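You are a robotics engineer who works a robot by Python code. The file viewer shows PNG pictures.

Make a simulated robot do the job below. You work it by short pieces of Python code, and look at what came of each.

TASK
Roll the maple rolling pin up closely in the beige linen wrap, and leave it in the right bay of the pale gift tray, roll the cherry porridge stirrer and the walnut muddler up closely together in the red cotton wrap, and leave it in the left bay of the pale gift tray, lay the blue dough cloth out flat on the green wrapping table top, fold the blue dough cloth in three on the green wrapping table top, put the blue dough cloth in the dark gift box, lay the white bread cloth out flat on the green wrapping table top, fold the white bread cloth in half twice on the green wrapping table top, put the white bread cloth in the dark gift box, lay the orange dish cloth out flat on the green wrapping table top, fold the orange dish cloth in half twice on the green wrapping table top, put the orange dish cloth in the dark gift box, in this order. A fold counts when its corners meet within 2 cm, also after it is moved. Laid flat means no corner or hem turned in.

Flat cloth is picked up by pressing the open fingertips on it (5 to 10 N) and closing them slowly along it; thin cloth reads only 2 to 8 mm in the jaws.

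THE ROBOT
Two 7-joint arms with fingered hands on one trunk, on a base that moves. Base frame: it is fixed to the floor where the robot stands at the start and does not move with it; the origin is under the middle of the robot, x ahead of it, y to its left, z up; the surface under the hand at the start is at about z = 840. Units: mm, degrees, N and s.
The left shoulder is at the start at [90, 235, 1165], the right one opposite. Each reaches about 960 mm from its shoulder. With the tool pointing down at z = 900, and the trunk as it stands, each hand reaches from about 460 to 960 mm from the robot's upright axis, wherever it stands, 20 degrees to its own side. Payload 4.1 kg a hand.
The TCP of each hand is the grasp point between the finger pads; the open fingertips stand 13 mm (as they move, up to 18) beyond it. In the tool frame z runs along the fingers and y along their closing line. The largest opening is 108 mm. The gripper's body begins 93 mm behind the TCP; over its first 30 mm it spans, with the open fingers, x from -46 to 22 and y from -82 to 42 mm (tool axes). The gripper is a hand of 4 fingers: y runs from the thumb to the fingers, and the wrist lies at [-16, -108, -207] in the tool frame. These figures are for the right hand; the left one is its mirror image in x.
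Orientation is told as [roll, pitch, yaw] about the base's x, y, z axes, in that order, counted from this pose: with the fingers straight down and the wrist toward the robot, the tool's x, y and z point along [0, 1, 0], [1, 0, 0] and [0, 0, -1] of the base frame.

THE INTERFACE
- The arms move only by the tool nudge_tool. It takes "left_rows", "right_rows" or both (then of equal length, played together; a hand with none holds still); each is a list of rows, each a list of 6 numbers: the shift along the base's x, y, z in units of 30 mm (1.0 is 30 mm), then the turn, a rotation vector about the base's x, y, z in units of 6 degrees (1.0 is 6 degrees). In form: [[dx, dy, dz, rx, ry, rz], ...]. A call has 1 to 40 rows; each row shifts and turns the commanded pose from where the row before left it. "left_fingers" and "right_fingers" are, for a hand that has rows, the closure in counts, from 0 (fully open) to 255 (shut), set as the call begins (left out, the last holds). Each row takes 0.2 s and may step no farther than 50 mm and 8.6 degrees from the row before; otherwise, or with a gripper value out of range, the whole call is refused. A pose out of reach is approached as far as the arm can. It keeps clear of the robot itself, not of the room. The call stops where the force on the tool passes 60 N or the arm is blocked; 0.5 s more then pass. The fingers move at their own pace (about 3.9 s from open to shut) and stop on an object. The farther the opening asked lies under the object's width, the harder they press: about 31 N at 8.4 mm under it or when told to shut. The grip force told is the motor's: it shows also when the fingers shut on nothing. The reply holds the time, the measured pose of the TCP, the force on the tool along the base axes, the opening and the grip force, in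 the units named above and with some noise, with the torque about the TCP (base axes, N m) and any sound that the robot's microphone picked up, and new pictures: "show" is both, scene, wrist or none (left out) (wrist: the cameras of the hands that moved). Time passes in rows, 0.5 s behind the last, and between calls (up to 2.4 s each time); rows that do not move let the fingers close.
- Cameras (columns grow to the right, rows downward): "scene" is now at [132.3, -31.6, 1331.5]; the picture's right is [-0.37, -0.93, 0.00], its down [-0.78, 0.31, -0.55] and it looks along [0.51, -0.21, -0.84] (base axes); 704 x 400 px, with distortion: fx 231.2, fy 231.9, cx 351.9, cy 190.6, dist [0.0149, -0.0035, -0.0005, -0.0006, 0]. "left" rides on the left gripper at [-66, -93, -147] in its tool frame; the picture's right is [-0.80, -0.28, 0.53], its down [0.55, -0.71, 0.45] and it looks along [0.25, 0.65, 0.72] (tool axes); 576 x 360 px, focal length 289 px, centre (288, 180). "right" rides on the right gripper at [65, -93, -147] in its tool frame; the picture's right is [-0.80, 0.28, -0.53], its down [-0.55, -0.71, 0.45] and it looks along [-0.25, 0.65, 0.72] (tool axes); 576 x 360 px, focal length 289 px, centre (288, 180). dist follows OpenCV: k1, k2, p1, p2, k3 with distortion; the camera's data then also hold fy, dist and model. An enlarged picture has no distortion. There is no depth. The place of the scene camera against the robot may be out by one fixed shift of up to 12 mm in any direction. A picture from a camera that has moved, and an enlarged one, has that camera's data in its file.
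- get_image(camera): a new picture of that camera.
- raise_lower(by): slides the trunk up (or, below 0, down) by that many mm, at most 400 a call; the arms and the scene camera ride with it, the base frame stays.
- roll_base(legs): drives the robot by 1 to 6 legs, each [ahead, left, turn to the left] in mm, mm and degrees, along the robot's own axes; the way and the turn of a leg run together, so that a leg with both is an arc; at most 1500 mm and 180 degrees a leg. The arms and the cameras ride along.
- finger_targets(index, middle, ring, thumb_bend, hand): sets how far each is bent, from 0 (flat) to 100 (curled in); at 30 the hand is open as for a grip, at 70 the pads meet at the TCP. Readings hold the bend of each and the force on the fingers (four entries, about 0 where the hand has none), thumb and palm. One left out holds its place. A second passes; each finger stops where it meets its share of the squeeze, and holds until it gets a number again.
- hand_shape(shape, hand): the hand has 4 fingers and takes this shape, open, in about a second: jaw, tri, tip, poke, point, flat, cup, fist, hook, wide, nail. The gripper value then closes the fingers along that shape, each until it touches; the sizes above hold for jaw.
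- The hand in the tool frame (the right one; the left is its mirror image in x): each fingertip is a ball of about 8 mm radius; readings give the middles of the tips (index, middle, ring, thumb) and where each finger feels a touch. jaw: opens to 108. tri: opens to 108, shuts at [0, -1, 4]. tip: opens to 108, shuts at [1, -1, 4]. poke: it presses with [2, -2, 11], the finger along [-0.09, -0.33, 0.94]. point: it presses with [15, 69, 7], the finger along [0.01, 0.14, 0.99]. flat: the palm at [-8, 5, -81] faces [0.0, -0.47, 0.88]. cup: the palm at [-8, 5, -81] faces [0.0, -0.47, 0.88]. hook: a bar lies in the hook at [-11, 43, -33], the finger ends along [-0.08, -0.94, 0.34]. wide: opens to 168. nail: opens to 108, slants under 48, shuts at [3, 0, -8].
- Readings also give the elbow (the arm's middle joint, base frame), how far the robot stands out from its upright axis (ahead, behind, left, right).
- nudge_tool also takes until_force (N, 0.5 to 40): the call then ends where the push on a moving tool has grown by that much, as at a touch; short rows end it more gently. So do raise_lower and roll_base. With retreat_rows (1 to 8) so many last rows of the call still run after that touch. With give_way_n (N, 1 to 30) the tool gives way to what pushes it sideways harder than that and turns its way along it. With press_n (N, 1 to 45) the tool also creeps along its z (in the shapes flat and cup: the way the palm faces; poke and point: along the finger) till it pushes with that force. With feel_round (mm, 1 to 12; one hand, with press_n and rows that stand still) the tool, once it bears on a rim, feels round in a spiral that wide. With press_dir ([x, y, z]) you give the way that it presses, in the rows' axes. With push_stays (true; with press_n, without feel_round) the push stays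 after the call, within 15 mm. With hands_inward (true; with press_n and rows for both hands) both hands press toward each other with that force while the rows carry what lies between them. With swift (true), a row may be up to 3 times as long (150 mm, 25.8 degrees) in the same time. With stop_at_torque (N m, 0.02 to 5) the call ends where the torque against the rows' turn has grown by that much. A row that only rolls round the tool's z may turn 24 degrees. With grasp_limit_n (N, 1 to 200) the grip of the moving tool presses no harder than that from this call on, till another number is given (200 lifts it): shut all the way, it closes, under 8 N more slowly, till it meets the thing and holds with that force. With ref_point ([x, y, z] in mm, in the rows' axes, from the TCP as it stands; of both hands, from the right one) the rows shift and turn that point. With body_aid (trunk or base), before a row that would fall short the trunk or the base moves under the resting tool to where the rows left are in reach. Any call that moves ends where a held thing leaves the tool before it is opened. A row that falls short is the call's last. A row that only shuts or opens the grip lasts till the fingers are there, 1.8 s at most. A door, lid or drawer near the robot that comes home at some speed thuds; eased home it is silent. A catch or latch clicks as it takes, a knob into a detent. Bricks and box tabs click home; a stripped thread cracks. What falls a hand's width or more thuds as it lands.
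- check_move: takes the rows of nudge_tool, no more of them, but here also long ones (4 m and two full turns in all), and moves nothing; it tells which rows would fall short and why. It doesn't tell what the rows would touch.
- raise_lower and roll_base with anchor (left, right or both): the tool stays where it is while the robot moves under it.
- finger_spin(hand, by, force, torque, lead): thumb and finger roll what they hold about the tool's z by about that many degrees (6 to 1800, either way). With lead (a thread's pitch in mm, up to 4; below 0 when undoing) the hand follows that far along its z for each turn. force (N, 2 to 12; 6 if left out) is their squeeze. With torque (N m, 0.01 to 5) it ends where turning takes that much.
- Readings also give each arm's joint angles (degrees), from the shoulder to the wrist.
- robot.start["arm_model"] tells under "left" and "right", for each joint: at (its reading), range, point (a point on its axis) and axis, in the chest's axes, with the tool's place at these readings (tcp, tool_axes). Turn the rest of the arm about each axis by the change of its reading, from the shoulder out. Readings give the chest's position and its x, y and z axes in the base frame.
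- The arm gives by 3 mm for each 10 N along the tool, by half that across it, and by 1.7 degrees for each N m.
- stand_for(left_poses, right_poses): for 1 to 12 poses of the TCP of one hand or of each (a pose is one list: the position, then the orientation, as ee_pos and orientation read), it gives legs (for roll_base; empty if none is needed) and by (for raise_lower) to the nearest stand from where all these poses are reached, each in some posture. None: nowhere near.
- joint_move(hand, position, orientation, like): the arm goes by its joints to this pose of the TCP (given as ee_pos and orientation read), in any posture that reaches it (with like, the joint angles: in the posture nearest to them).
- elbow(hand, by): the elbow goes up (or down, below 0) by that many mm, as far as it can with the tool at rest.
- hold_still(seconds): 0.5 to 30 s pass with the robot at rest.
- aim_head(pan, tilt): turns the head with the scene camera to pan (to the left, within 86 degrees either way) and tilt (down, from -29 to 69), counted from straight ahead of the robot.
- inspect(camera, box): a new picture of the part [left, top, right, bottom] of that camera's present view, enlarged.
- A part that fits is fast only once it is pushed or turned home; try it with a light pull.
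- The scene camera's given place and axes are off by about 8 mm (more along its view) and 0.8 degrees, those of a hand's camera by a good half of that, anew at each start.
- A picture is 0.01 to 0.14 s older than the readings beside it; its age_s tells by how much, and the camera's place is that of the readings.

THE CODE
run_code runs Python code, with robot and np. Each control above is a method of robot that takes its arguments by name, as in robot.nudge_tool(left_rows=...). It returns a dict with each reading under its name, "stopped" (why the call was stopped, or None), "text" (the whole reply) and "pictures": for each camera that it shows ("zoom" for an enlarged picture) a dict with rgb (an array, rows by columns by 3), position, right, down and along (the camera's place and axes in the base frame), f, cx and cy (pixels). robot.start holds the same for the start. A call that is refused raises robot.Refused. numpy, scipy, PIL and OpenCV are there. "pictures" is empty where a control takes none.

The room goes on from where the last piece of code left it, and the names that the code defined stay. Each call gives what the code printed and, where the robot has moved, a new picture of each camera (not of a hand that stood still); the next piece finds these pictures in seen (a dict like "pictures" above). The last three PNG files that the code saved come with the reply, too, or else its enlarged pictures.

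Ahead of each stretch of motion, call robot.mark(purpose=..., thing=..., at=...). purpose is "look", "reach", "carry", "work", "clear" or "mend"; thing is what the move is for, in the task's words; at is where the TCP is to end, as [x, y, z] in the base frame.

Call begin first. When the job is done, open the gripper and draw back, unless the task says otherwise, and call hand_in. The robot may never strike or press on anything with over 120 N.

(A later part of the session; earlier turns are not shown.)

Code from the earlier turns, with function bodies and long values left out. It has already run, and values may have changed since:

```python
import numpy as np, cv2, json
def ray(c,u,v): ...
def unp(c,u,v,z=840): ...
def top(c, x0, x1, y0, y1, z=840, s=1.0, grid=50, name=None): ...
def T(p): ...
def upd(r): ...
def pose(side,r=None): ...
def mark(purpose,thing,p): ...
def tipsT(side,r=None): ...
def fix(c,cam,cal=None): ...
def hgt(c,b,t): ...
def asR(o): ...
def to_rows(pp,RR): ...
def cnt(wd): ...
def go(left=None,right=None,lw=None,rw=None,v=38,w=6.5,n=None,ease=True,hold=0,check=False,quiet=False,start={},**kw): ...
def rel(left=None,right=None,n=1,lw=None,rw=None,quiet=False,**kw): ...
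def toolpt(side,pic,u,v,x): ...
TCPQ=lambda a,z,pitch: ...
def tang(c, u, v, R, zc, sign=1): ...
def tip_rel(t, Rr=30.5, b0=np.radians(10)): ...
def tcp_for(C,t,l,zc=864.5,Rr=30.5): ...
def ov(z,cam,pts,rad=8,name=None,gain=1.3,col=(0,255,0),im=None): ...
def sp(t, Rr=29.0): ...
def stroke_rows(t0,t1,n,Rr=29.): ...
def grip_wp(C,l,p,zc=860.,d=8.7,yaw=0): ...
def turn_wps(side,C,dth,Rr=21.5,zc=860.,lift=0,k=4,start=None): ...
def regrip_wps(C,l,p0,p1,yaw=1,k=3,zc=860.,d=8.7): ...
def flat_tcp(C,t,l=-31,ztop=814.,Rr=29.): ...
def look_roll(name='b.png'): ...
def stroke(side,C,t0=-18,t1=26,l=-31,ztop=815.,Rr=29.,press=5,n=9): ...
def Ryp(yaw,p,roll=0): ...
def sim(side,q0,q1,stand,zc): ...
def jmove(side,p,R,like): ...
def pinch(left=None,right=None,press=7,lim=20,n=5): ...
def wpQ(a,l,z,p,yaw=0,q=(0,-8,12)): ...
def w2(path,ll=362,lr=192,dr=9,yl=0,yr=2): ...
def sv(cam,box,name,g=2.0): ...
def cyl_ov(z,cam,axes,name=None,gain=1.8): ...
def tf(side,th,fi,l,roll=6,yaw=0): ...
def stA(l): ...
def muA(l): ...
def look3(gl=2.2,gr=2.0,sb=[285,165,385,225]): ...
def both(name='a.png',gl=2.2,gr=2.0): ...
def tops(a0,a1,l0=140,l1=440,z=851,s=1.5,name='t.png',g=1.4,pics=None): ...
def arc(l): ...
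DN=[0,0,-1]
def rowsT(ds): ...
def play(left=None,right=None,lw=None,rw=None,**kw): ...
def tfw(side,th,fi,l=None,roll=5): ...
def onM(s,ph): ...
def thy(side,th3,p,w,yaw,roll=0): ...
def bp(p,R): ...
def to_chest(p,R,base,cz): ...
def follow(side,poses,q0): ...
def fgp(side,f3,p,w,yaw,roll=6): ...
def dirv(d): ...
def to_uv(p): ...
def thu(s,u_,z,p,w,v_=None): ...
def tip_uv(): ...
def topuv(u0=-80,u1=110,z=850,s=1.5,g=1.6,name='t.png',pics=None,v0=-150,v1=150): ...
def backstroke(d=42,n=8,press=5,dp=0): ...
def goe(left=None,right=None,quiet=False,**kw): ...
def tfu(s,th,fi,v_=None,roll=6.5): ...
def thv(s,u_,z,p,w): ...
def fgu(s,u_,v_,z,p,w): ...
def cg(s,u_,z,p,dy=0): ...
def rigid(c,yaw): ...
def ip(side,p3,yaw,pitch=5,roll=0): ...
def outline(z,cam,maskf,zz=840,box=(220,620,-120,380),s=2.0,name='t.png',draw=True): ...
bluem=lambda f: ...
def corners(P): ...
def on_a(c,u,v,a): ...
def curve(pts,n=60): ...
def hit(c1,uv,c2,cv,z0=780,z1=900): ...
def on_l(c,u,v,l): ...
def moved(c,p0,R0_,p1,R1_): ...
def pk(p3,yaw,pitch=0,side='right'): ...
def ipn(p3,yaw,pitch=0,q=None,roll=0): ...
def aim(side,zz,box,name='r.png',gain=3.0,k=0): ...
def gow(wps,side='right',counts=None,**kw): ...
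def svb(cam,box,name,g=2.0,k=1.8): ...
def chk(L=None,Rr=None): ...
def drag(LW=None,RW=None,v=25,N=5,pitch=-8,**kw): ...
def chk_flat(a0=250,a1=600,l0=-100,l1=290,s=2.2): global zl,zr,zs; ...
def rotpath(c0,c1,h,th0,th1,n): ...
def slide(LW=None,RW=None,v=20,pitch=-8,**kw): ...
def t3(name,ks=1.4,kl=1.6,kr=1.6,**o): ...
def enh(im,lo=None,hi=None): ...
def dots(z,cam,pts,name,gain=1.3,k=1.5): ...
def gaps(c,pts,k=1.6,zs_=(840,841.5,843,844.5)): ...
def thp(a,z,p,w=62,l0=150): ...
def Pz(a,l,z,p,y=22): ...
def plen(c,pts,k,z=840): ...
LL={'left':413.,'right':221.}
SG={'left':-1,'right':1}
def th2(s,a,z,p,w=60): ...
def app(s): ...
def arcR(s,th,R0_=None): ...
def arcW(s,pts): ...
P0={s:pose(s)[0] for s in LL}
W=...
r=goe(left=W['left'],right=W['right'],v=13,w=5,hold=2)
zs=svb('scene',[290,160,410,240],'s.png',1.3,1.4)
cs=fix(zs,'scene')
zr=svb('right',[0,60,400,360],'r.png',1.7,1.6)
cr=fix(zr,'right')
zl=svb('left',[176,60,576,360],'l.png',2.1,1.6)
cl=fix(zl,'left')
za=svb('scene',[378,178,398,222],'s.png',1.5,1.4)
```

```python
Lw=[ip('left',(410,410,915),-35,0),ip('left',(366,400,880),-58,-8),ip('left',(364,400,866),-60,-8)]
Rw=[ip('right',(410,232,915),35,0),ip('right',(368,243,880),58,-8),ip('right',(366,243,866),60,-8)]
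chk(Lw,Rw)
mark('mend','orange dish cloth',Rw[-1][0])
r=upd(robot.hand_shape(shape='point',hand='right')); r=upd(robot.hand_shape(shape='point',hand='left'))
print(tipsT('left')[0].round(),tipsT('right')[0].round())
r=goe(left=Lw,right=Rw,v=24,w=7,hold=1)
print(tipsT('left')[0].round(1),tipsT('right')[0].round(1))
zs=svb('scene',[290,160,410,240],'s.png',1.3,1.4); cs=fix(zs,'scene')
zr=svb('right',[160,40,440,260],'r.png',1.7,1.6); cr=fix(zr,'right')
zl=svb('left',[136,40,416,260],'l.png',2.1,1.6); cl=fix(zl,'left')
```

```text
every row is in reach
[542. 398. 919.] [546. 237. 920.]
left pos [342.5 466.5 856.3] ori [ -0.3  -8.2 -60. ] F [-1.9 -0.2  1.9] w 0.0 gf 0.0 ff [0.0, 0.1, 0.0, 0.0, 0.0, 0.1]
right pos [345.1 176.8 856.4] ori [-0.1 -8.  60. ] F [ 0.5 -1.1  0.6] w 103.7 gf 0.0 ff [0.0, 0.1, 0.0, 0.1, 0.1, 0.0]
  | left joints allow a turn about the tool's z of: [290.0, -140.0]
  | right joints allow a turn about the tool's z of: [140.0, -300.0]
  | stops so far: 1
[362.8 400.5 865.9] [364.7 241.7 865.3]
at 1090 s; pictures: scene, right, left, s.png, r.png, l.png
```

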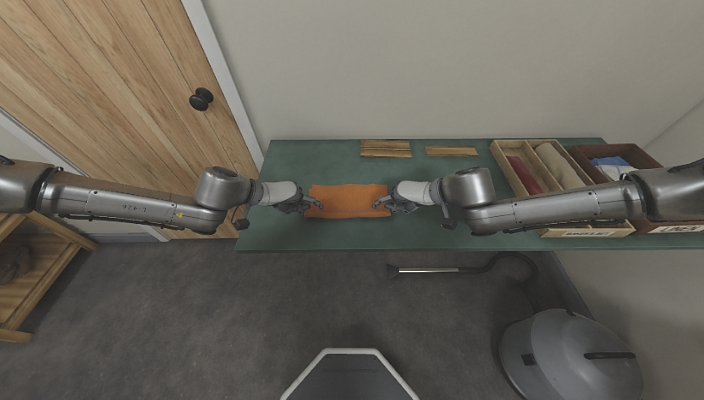

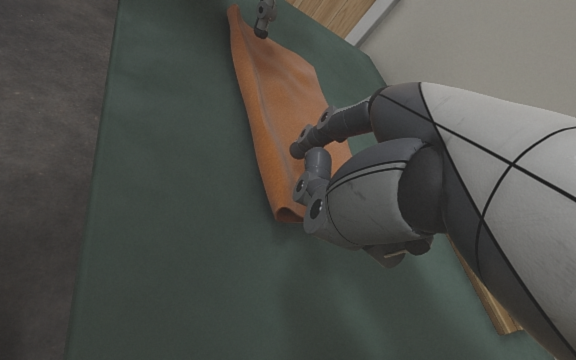

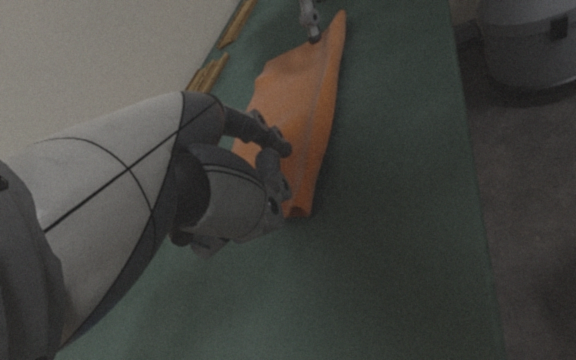

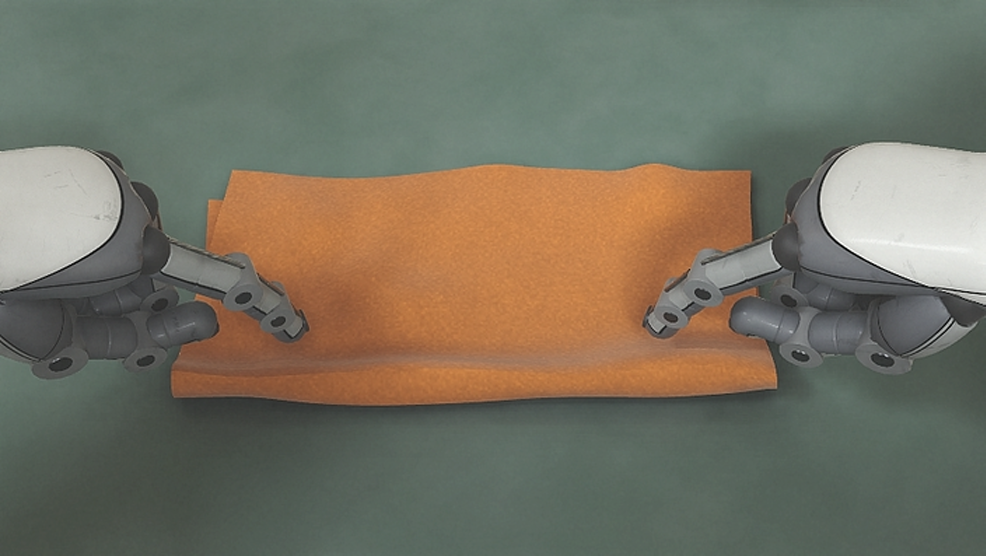

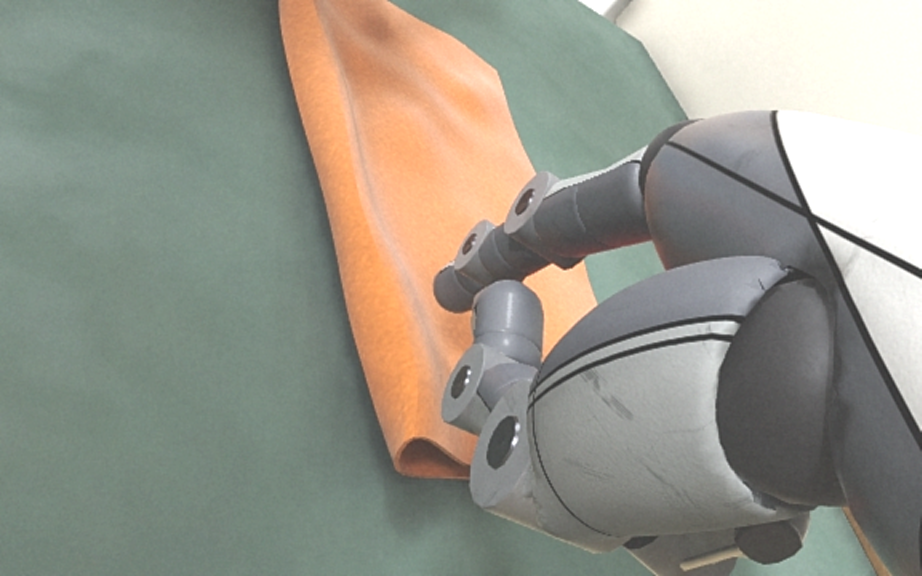

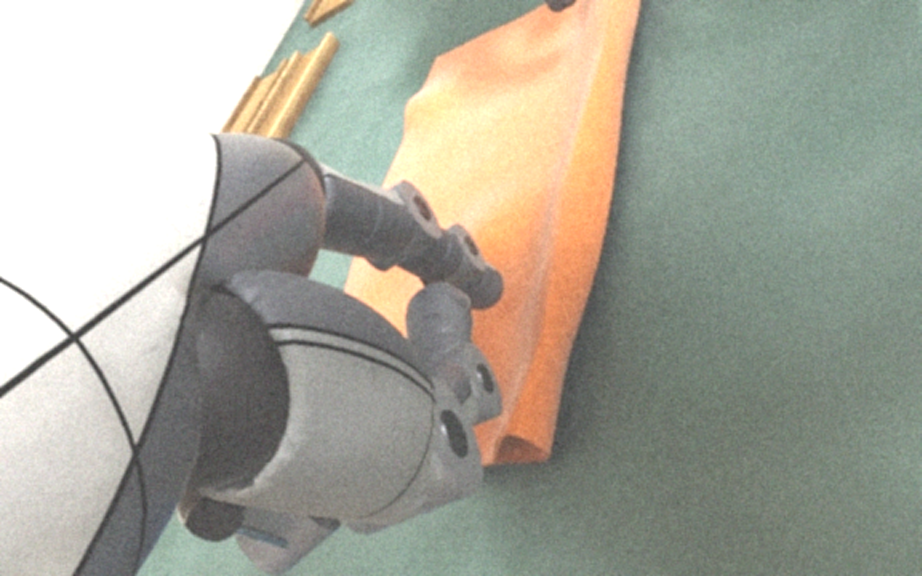

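```python
def on_l(c,u,v,l):
    d=ray(c,u,v); o=c['position']; return o+d*(l-o[1])/d[1]
print([on_l(cr,u/1.6,v/1.6,192).round(0).tolist() for u,v in [(410,478),(395,465),(402,445),(416,437),(440,448),(468,462)]])
print([on_l(cl,u/1.6,v/1.6,451).round(0).tolist() for u,v in [(520,463),(548,460),(535,443),(512,434),(497,445),(490,462)]])
```

```text
[[355.0, 192.0, 840.0], [346.0, 192.0, 846.0], [342.0, 192.0, 856.0], [343.0, 192.0, 860.0], [353.0, 192.0, 857.0], [366.0, 192.0, 851.0]]
[[348.0, 451.0, 846.0], [338.0, 451.0, 846.0], [337.0, 451.0, 855.0], [340.0, 451.0, 860.0], [348.0, 451.0, 856.0], [356.0, 451.0, 848.0]]
at 1090 s; pictures: none, as the robot has not moved
```

```python
Lw=[ip('left',(358,400,854),-60,-8),ip('left',(347,400,854),-60,-8)]
Rw=[ip('right',(361,243,854),60,-8),ip('right',(353,243,854),60,-8)]
mark('mend','orange dish cloth',Rw[-1][0])
r=goe(left=Lw,right=Rw,v=5,hold=1)
print(tipsT('left')[0].round(1),tipsT('right')[0].round(1))
zs=svb('scene',[290,160,410,240],'s.png',1.3,1.4); cs=fix(zs,'scene')
top(cs,320,490,170,470,z=841,s=3.2,grid=10,name='t.png');
zr=svb('right',[160,40,440,260],'r.png',1.7,1.6); cr=fix(zr,'right')
```

```text
left pos [326.2 466.  843.6] ori [  0.3  -7.9 -60. ] F [-1.1  0.   1.3] w 0.0 gf 0.0 ff [0.0, 0.0, 0.1, 0.0, 0.0, 0.1]
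right pos [331.8 177.  844.3] ori [-0.1 -8.  59.9] F [-0.2  1.3 -0.9] w 103.7 gf 0.0 ff [0.1, 0.1, 0.0, 0.1, 0.0, 0.0]
  | left joints allow a turn about the tool's z of: [290.0, -130.0]
  | right joints allow a turn about the tool's z of: [140.0, -290.0]
  | stops so far: 1
[346.5 399.9 852.7] [351.5 241.9 853.2]
at 1092 s; pictures: scene, right, left, s.png, t.png, r.png
```

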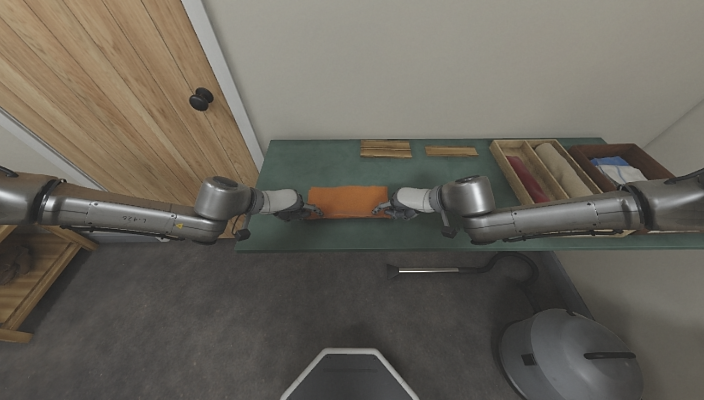

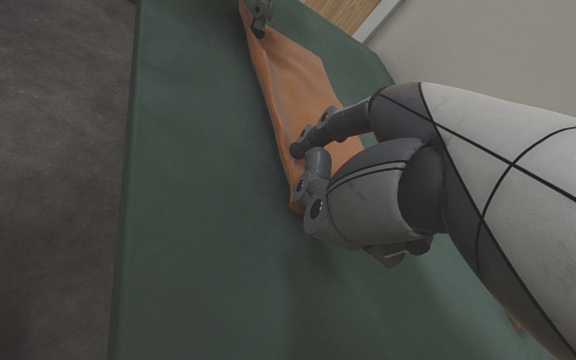

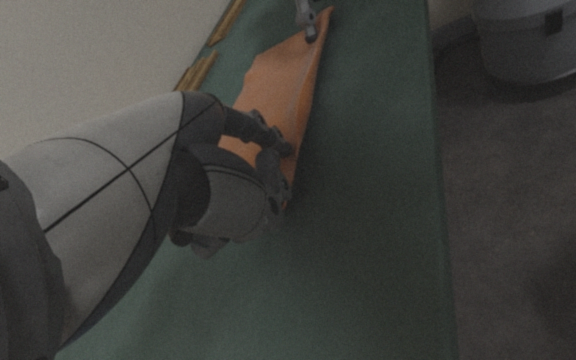

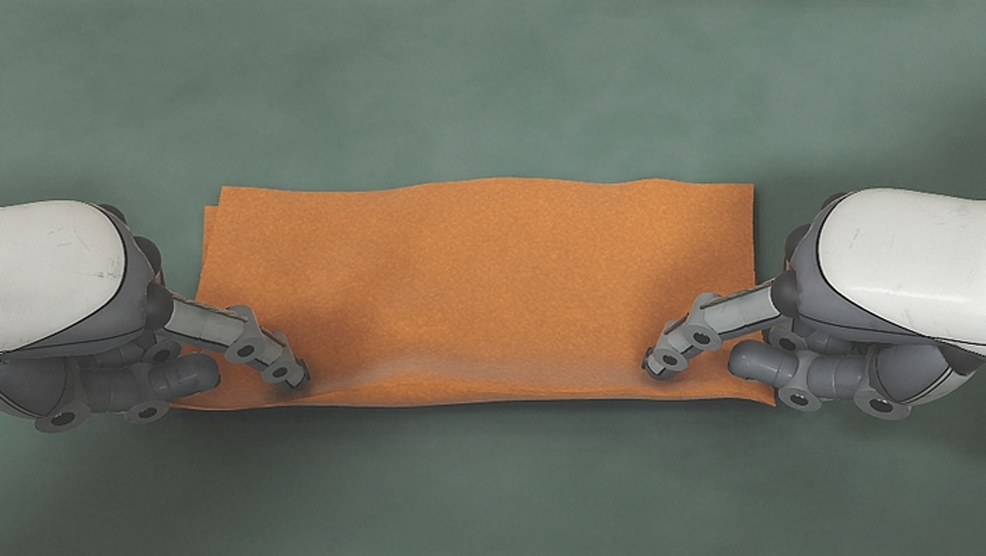

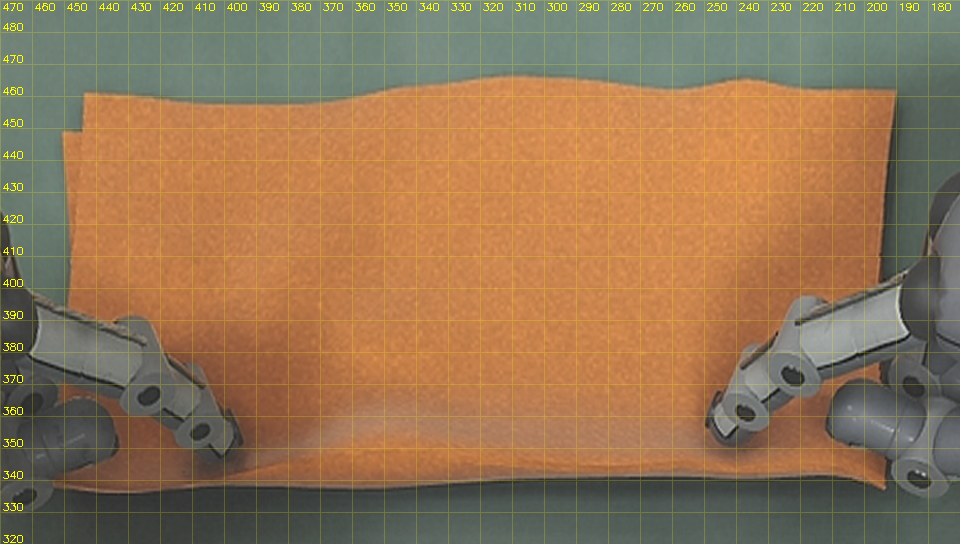

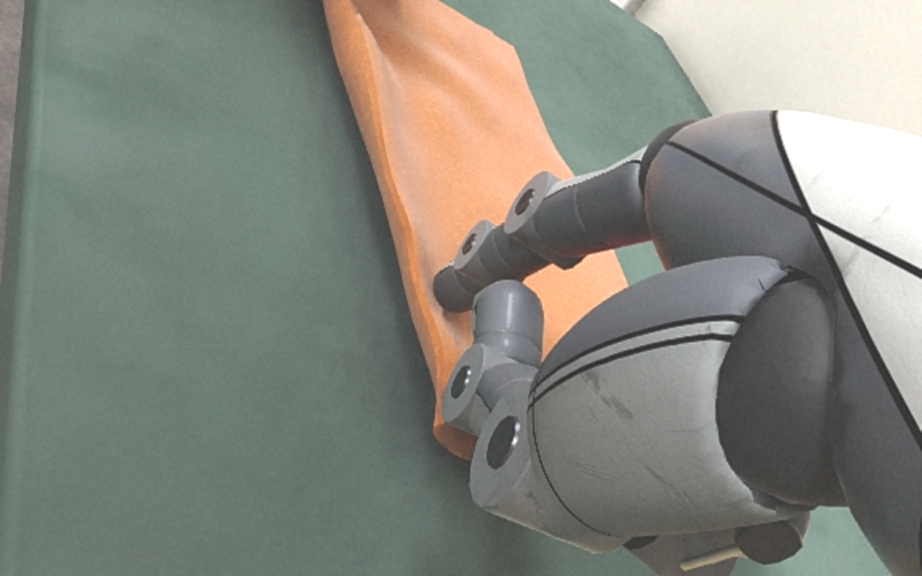

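```python
Lw=[ip('left',(336,400,854.5),-60,-8)]
Rw=[ip('right',(344,243,854.5),60,-8)]
r=goe(left=Lw,right=Rw,v=4,hold=1)
print(tipsT('left')[0].round(1),tipsT('right')[0].round(1))
zs=svb('scene',[290,160,410,240],'s.png',1.3,1.4); cs=fix(zs,'scene')
top(cs,310,480,170,470,z=841,s=3.2,grid=10,name='t.png');
zr=svb('right',[200,0,400,260],'r.png',1.7,1.6); cr=fix(zr,'right')
zl=svb('left',[176,0,376,260],'l.png',2.1,1.6); cl=fix(zl,'left')
```

```text
left pos [315.1 466.2 844.5] ori [ -0.2  -7.7 -59.9] F [0.  0.  1.2] w 0.0 gf 0.1 ff [0.0, 0.0, 0.0, 0.0, 0.0, 0.0]
right pos [322.7 177.2 844.2] ori [-0.1 -8.  59.9] F [ 1.1  0.4 -0.6] w 103.7 gf 0.0 ff [0.0, 0.0, 0.1, 0.0, 0.0, 0.0]
  | left joints allow a turn about the tool's z of: [290.0, -130.0]
  | right joints allow a turn about the tool's z of: [110.0, -290.0]
  | stops so far: 1
[335.6 400.1 853.5] [342.5 242.1 853.1]
at 1093 s; pictures: scene, right, left, t.png, r.png, l.png
```

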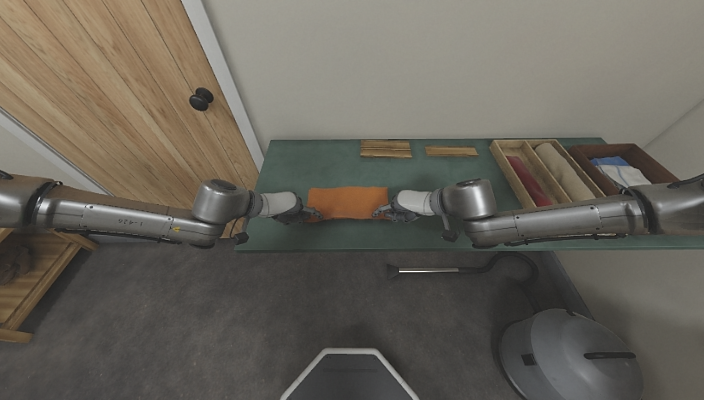

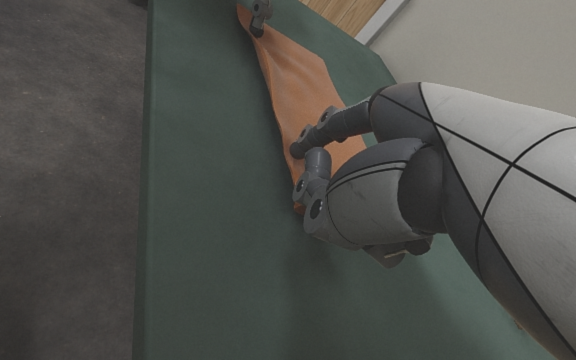

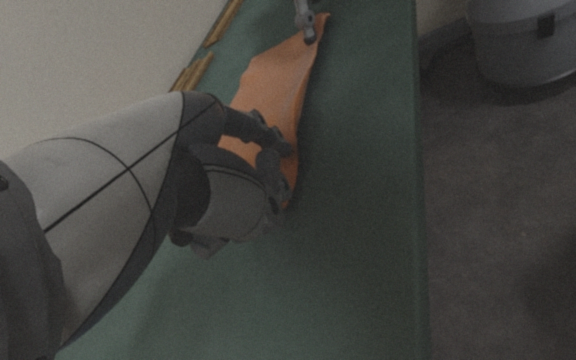

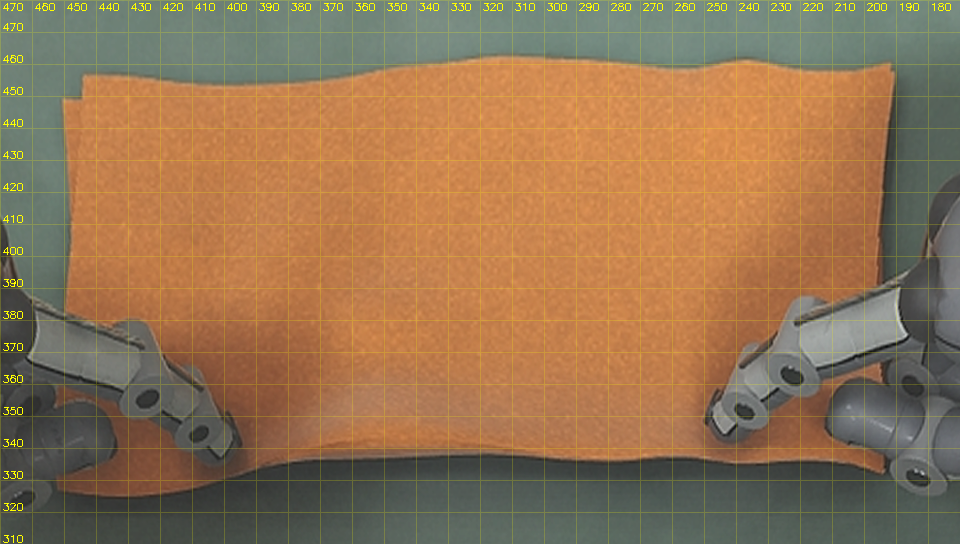

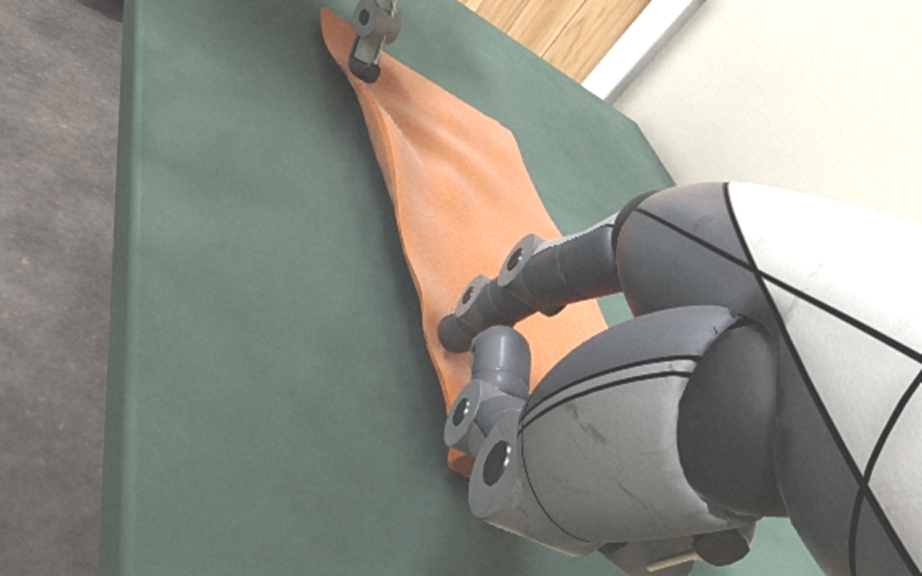

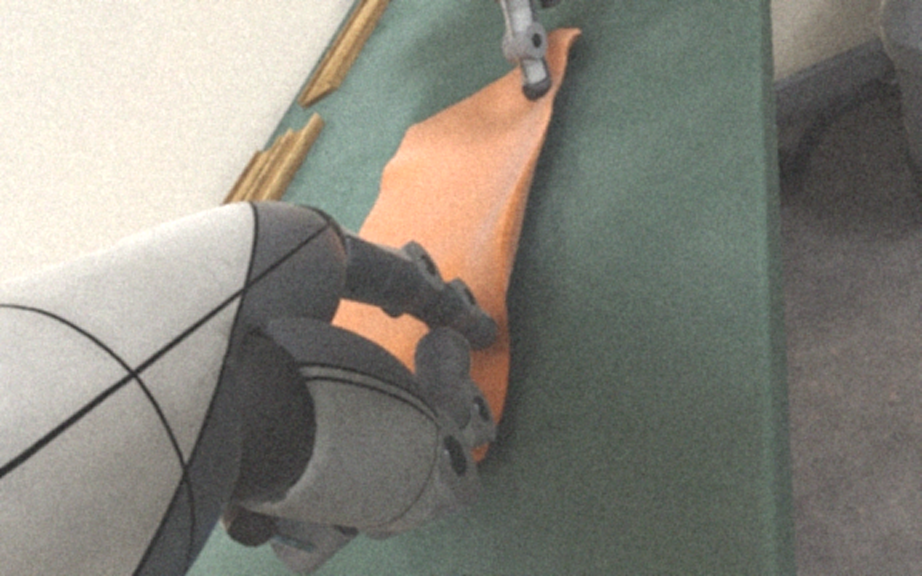

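```python
mark('work','orange dish cloth',ip('right',(338,200,851),60,-8)[0])
r=rel(left=(0,0,0),n=5,press_n=5,press_dir=DN,quiet=True); print(tipsT('left')[0].round(1))
Rw=[ip('right',(344,246,866),60,-8),ip('right',(343,355,868),60,-8),ip('right',(340,371,860),60,-8),ip('right',(337,366,851.5),60,-8)]
r=goe(right=Rw,v=18,quiet=True)
r=goe(right=[ip('right',(338,300,851.3),60,-8),ip('right',(339,203,851.3),60,-8)],v=12,hold=1)
print(tipsT('left')[0].round(1),tipsT('right')[0].round(1))
zs=svb('scene',[290,160,410,240],'s.png',1.3,1.4); cs=fix(zs,'scene')
top(cs,310,480,170,470,z=841,s=3.2,grid=10,name='t.png');
zr=svb('right',[200,0,400,260],'r.png',1.7,1.6); cr=fix(zr,'right')
zl=svb('left',[176,0,376,260],'l.png',2.1,1.6); cl=fix(zl,'left')
```

```text
[336.  399.6 849.9]
right pos [318.  137.1 841. ] ori [ 0.1 -7.9 59.9] F [-0.8  1.2 -1.3] w 103.7 gf 0.0 ff [0.0, 0.0, 0.1, 0.1, 0.0, 0.0]
  | right joints allow a turn about the tool's z of: [140.0, -290.0]
  | stops so far: 1
[336.1 399.5 850. ] [337.8 202.  849.9]
at 1102 s; pictures: scene, right, left, t.png, r.png, l.png
```

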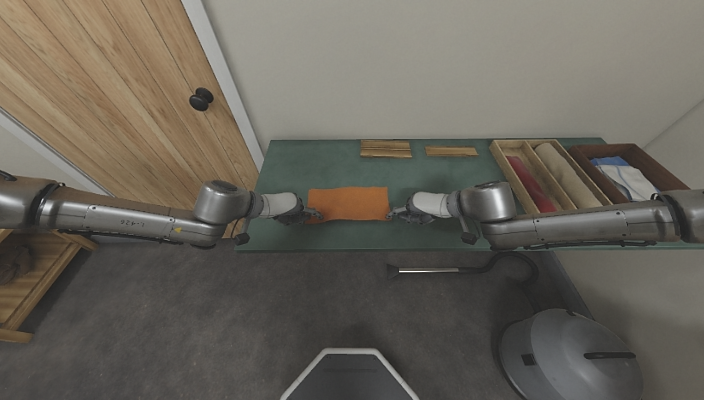

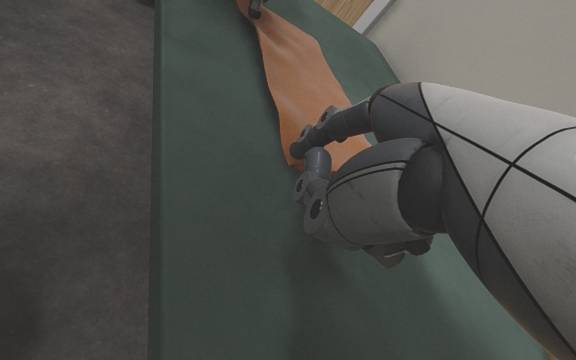

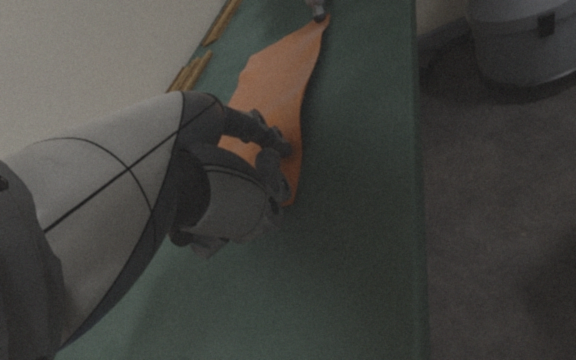

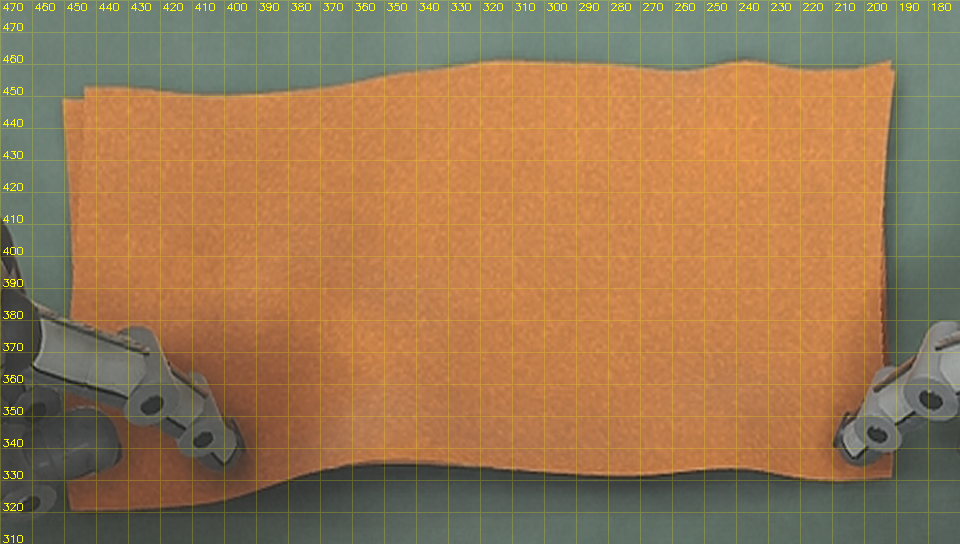

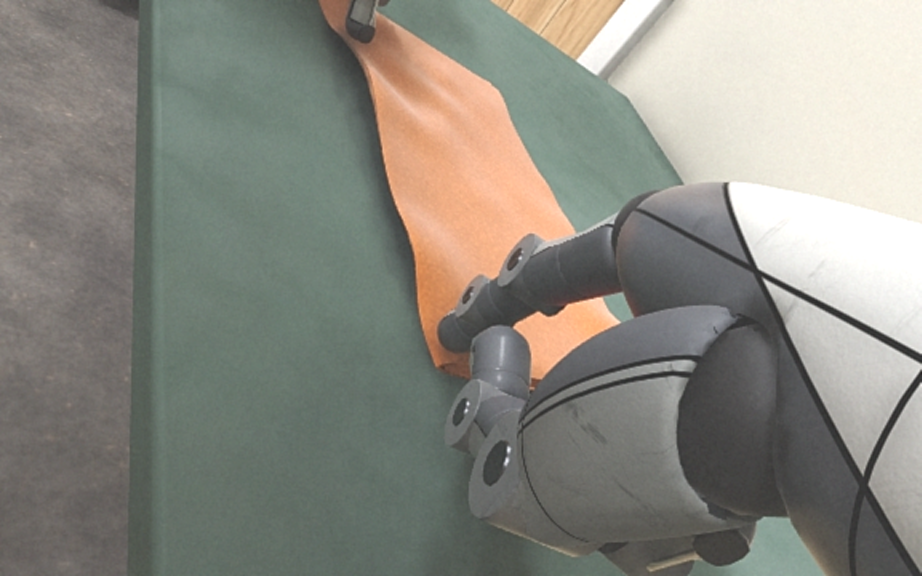

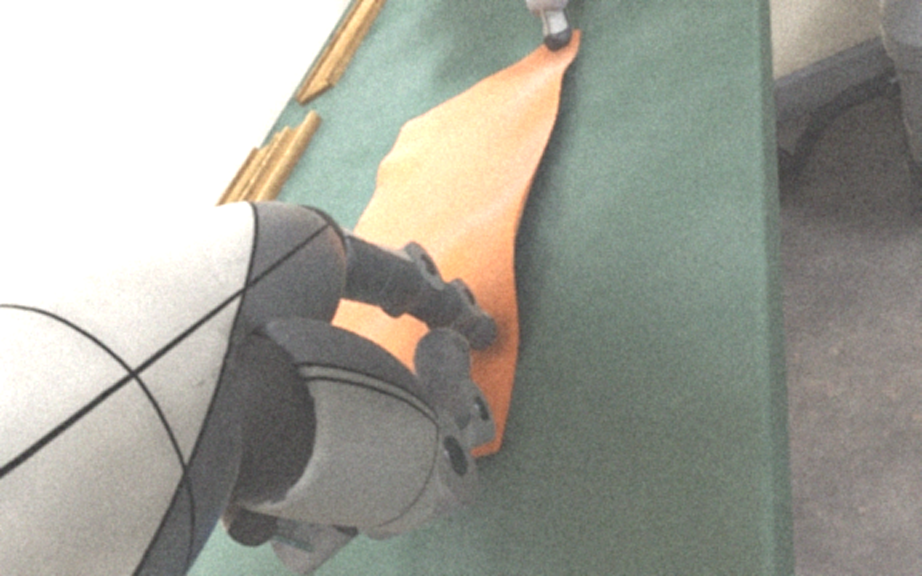

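```python
mark('work','orange dish cloth',ip('right',(255,235,849),50,-8)[0])
r=goe(right=[ip('right',(341,204,866),60,-8),ip('right',(385,238,868),58,-8),ip('right',(395,244,850.5),57,-8)],v=18,quiet=True)
r=rel(right=(0,0,0),n=3,press_n=5,press_dir=DN,quiet=True)
tl,tr=tipsT('left')[0],tipsT('right')[0]; print(tl,tr)
c0=(tl[:2]+tr[:2])/2; h=np.linalg.norm(tl[:2]-tr[:2])/2; th0=np.degrees(np.arctan2(*(tl[:2]-tr[:2])[::-1])); th1=th0-90.5
d=np.array([np.cos(np.radians(th1)),np.sin(np.radians(th1))])*h
c2=np.array([203.5+(tr[1]-192),235])+d; c1=c2+[45,6]
L,Rr=rotpath(c0,c1,h,th0,th1,7); L.append(c2+d); Rr.append(c2-d)
n=len(L); LW=[(*p,-60-12*i/(n-1)) for i,p in enumerate(L)][1:]; RW=[(*p,57-7*i/(n-1)) for i,p in enumerate(Rr)][1:]
print(np.round(LW).tolist(),np.round(RW).tolist())
rc=chk([ip('left',(a,l,849),y,-8) for a,l,y in LW],[ip('right',(a,l,849),y,-8) for a,l,y in RW])
if 'every row is in reach' in rc['text']:
    r=slide(LW,RW,v=15)
zs=svb('scene',[315,175,425,275],'s.png',1.3,1.4); cs=fix(zs,'scene')
zr=svb('right',[120,20,400,240],'r.png',1.7,1.6); cr=fix(zr,'right')
zl=svb('left',[200,20,520,240],'l.png',2.1,1.6); cl=fix(zl,'left')
```

```text
[335.79862918 399.57689205 850.1661365 ] [393.76023077 243.9012556  847.96405797]
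[[359.0, 396.0, -62.0], [383.0, 386.0, -63.0], [407.0, 371.0, -65.0], [427.0, 350.0, -67.0], [444.0, 326.0, -69.0], [457.0, 298.0, -70.0], [412.0, 292.0, -72.0]] [[375.0, 230.0, 56.0], [355.0, 222.0, 55.0], [337.0, 220.0, 54.0], [321.0, 223.0, 53.0], [308.0, 230.0, 52.0], [300.0, 241.0, 51.0], [255.0, 235.0, 50.0]]
every row is in reach
left pos [404.1 359.9 840.9] ori [  0.1  -8.2 -71.8] F [-0.9 -0.5  1.4] w 0.0 gf 0.2 ff [0.1, 0.1, 0.0, 0.1, 0.0, 0.0]
right pos [223.1 173.6 838.4] ori [ 0.2 -8.3 49.6] F [ 1.1 -0.4  4.7] w 0.0 gf 0.1 ff [0.0, 0.0, 0.0, 0.1, 0.1, 0.0]
  | left joints allow a turn about the tool's z of: [300.0, -160.0]
  | right joints allow a turn about the tool's z of: [80.0, -230.0]
  | stops so far: 1
tips [[410.5, 291.1, 850.4], [255.4, 234.2, 848.0]] elbows [[236.0, 738.0, 1226.0], [64.0, -248.0, 1142.0]]
at 1109 s; pictures: scene, right, left, s.png, r.png, l.png
```

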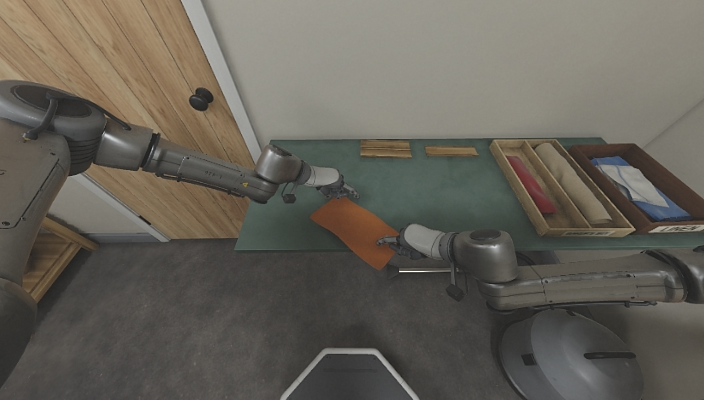

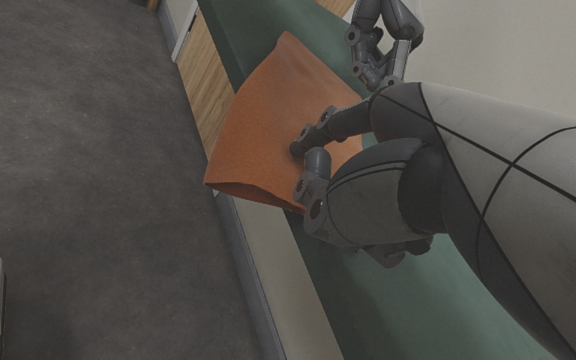

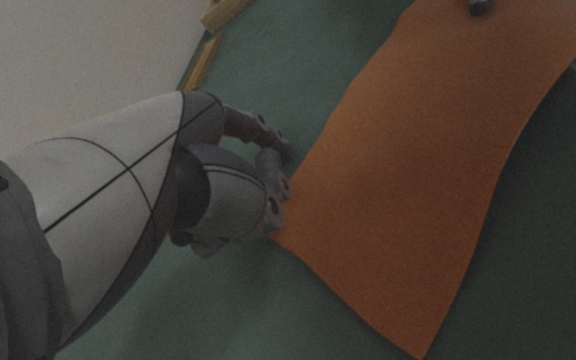

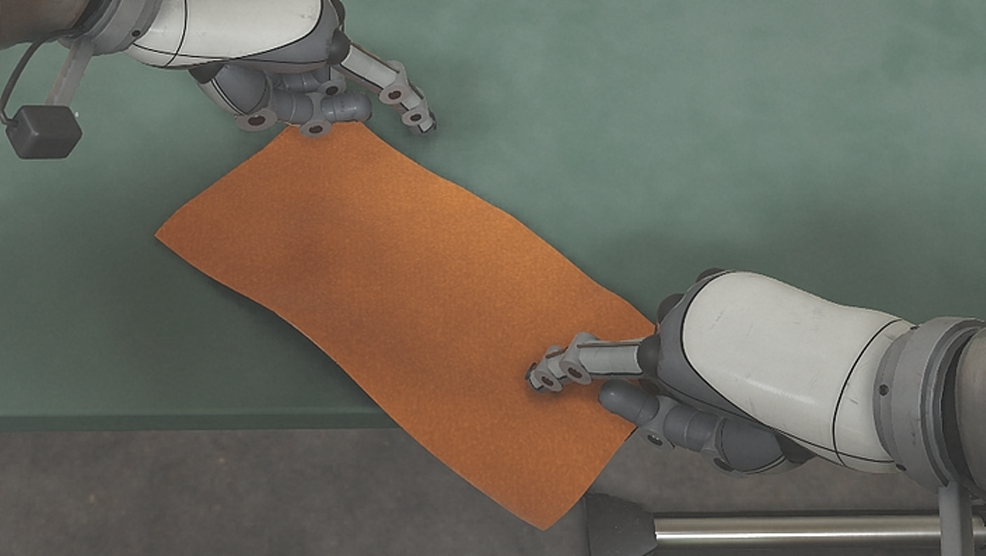

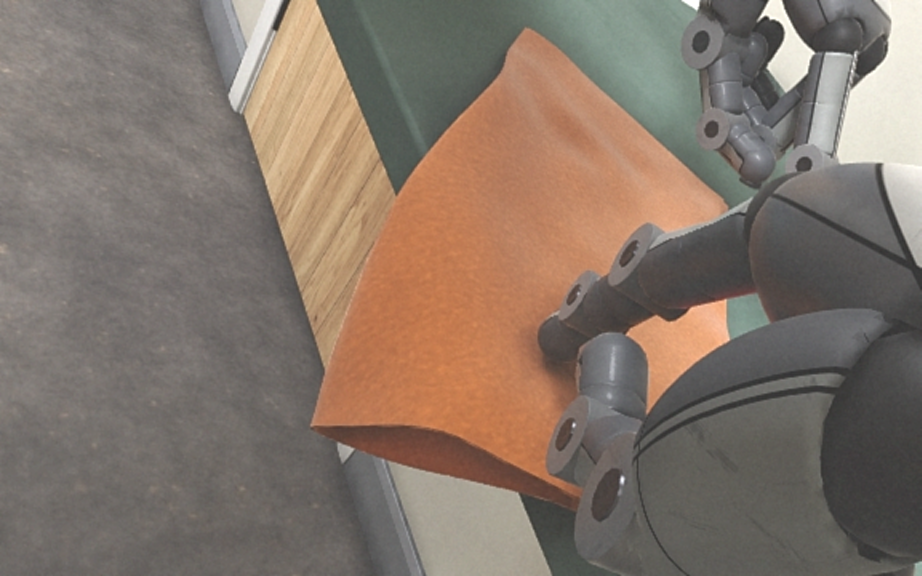

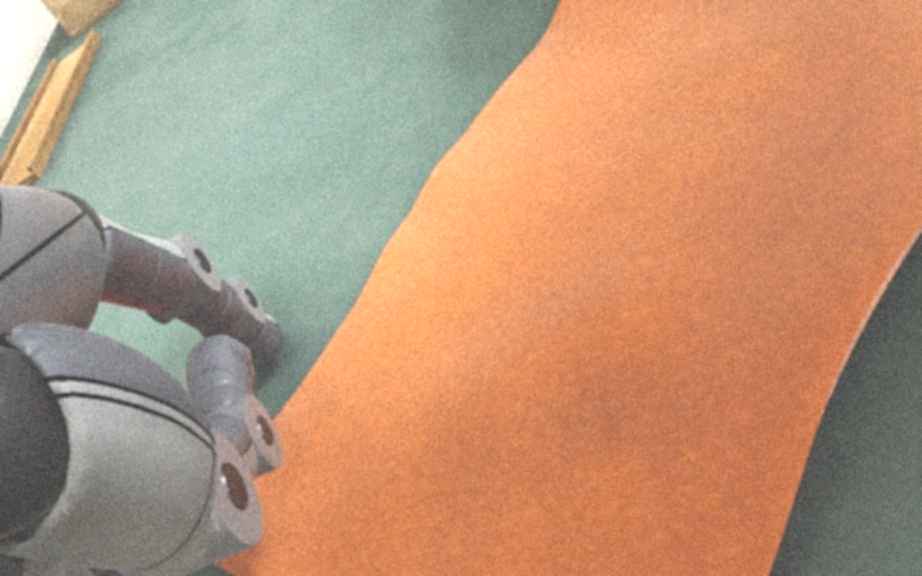

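```python
top(cs,170,450,140,440,z=841,s=3.0,grid=10,name='t.png');
zl=svb('left',[230,180,480,360],'l.png',2.1,1.6)
print(unp(cs,155/1.4,236/1.4,841).round(1), t3('spine near',s=(544,529),r=(311,428)))
```

```text
spine near [198.  234.1 799.7] [[0.4, -1.7], [-2.7, -0.0]]
[341.2 435.9 841. ] [197.99364296 234.0751406  799.72971818]
at 1109 s; pictures: t.png, l.png
```

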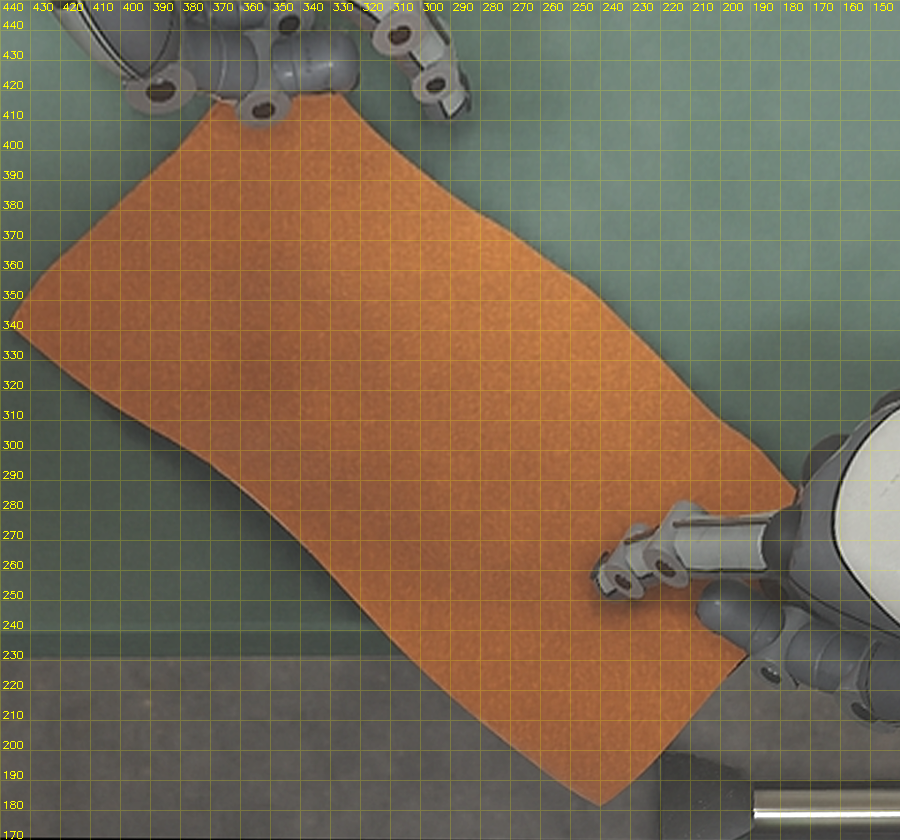

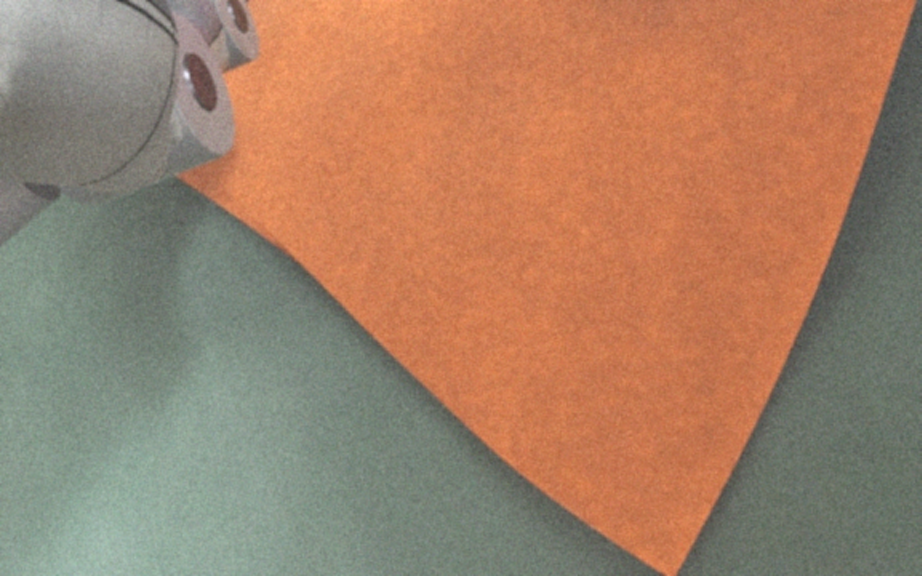

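```python
tr=tipsT('right')[0][:2]
u=np.array([np.cos(np.radians(50)),np.sin(np.radians(50))]); v=np.array([-u[1],u[0]]); PL=tr+157*u+30*v; print(PL)
mark('mend','orange dish cloth',ip('left',(412,264,849),-75,-8)[0])
r=goe(left=[ip('left',(405,296,870),-72,-8),ip('left',(PL[0]+8,PL[1]-8,872),-62,-8),ip('left',(*PL,849.5),-60,-8)],v=20,quiet=True)
r=rel(left=(0,0,0),n=5,press_n=6,press_dir=DN); tl=tipsT('left')[0]; print(tl)
if T(r['left_ft_force'])[2]>4:
    d=tl[:2]-tr; R_=np.linalg.norm(d); a0=np.arctan2(d[1],d[0])
    LW=[(*(tr+R_*np.array([np.cos(a0-np.radians(t)),np.sin(a0-np.radians(t))])),-60-15*t/50) for t in (10,20,30,40,50)]
    r=slide(LW,None,v=14)
zs=svb('scene',[315,175,425,275],'s.png',1.3,1.4); cs=fix(zs,'scene')
zr=svb('right',[120,20,400,240],'r.png',1.7,1.6); cr=fix(zr,'right')
zl=svb('left',[200,20,520,240],'l.png',2.1,1.6); cl=fix(zl,'left')
```

```text
[333.31247766 373.79355365]
left pos [312.7 440.2 838. ] ori [ -0.3  -8.5 -60.2] F [-2.   1.1  5.7] w 0.0 gf 0.0 ff [0.0, 0.0, 0.0, 0.1, 0.0, 0.1]
  | left joints allow a turn about the tool's z of: [300.0, -130.0]
  | stops so far: 1
[332.81564466 374.13554603 847.93298765]
left pos [408.8 333.8 838.5] ori [  0.   -8.2 -75. ] F [-2.   1.7  6.5] w 0.0 gf 0.1 ff [0.0, 0.1, 0.1, 0.0, 0.0, 0.0]
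  | left joints allow a turn about the tool's z of: [300.0, -160.0]
  | stops so far: 1
tips [[411.3, 264.8, 848.0]] elbows [[249.0, 711.0, 1226.0]]
at 1116 s; pictures: scene, left, s.png, r.png, l.png
```

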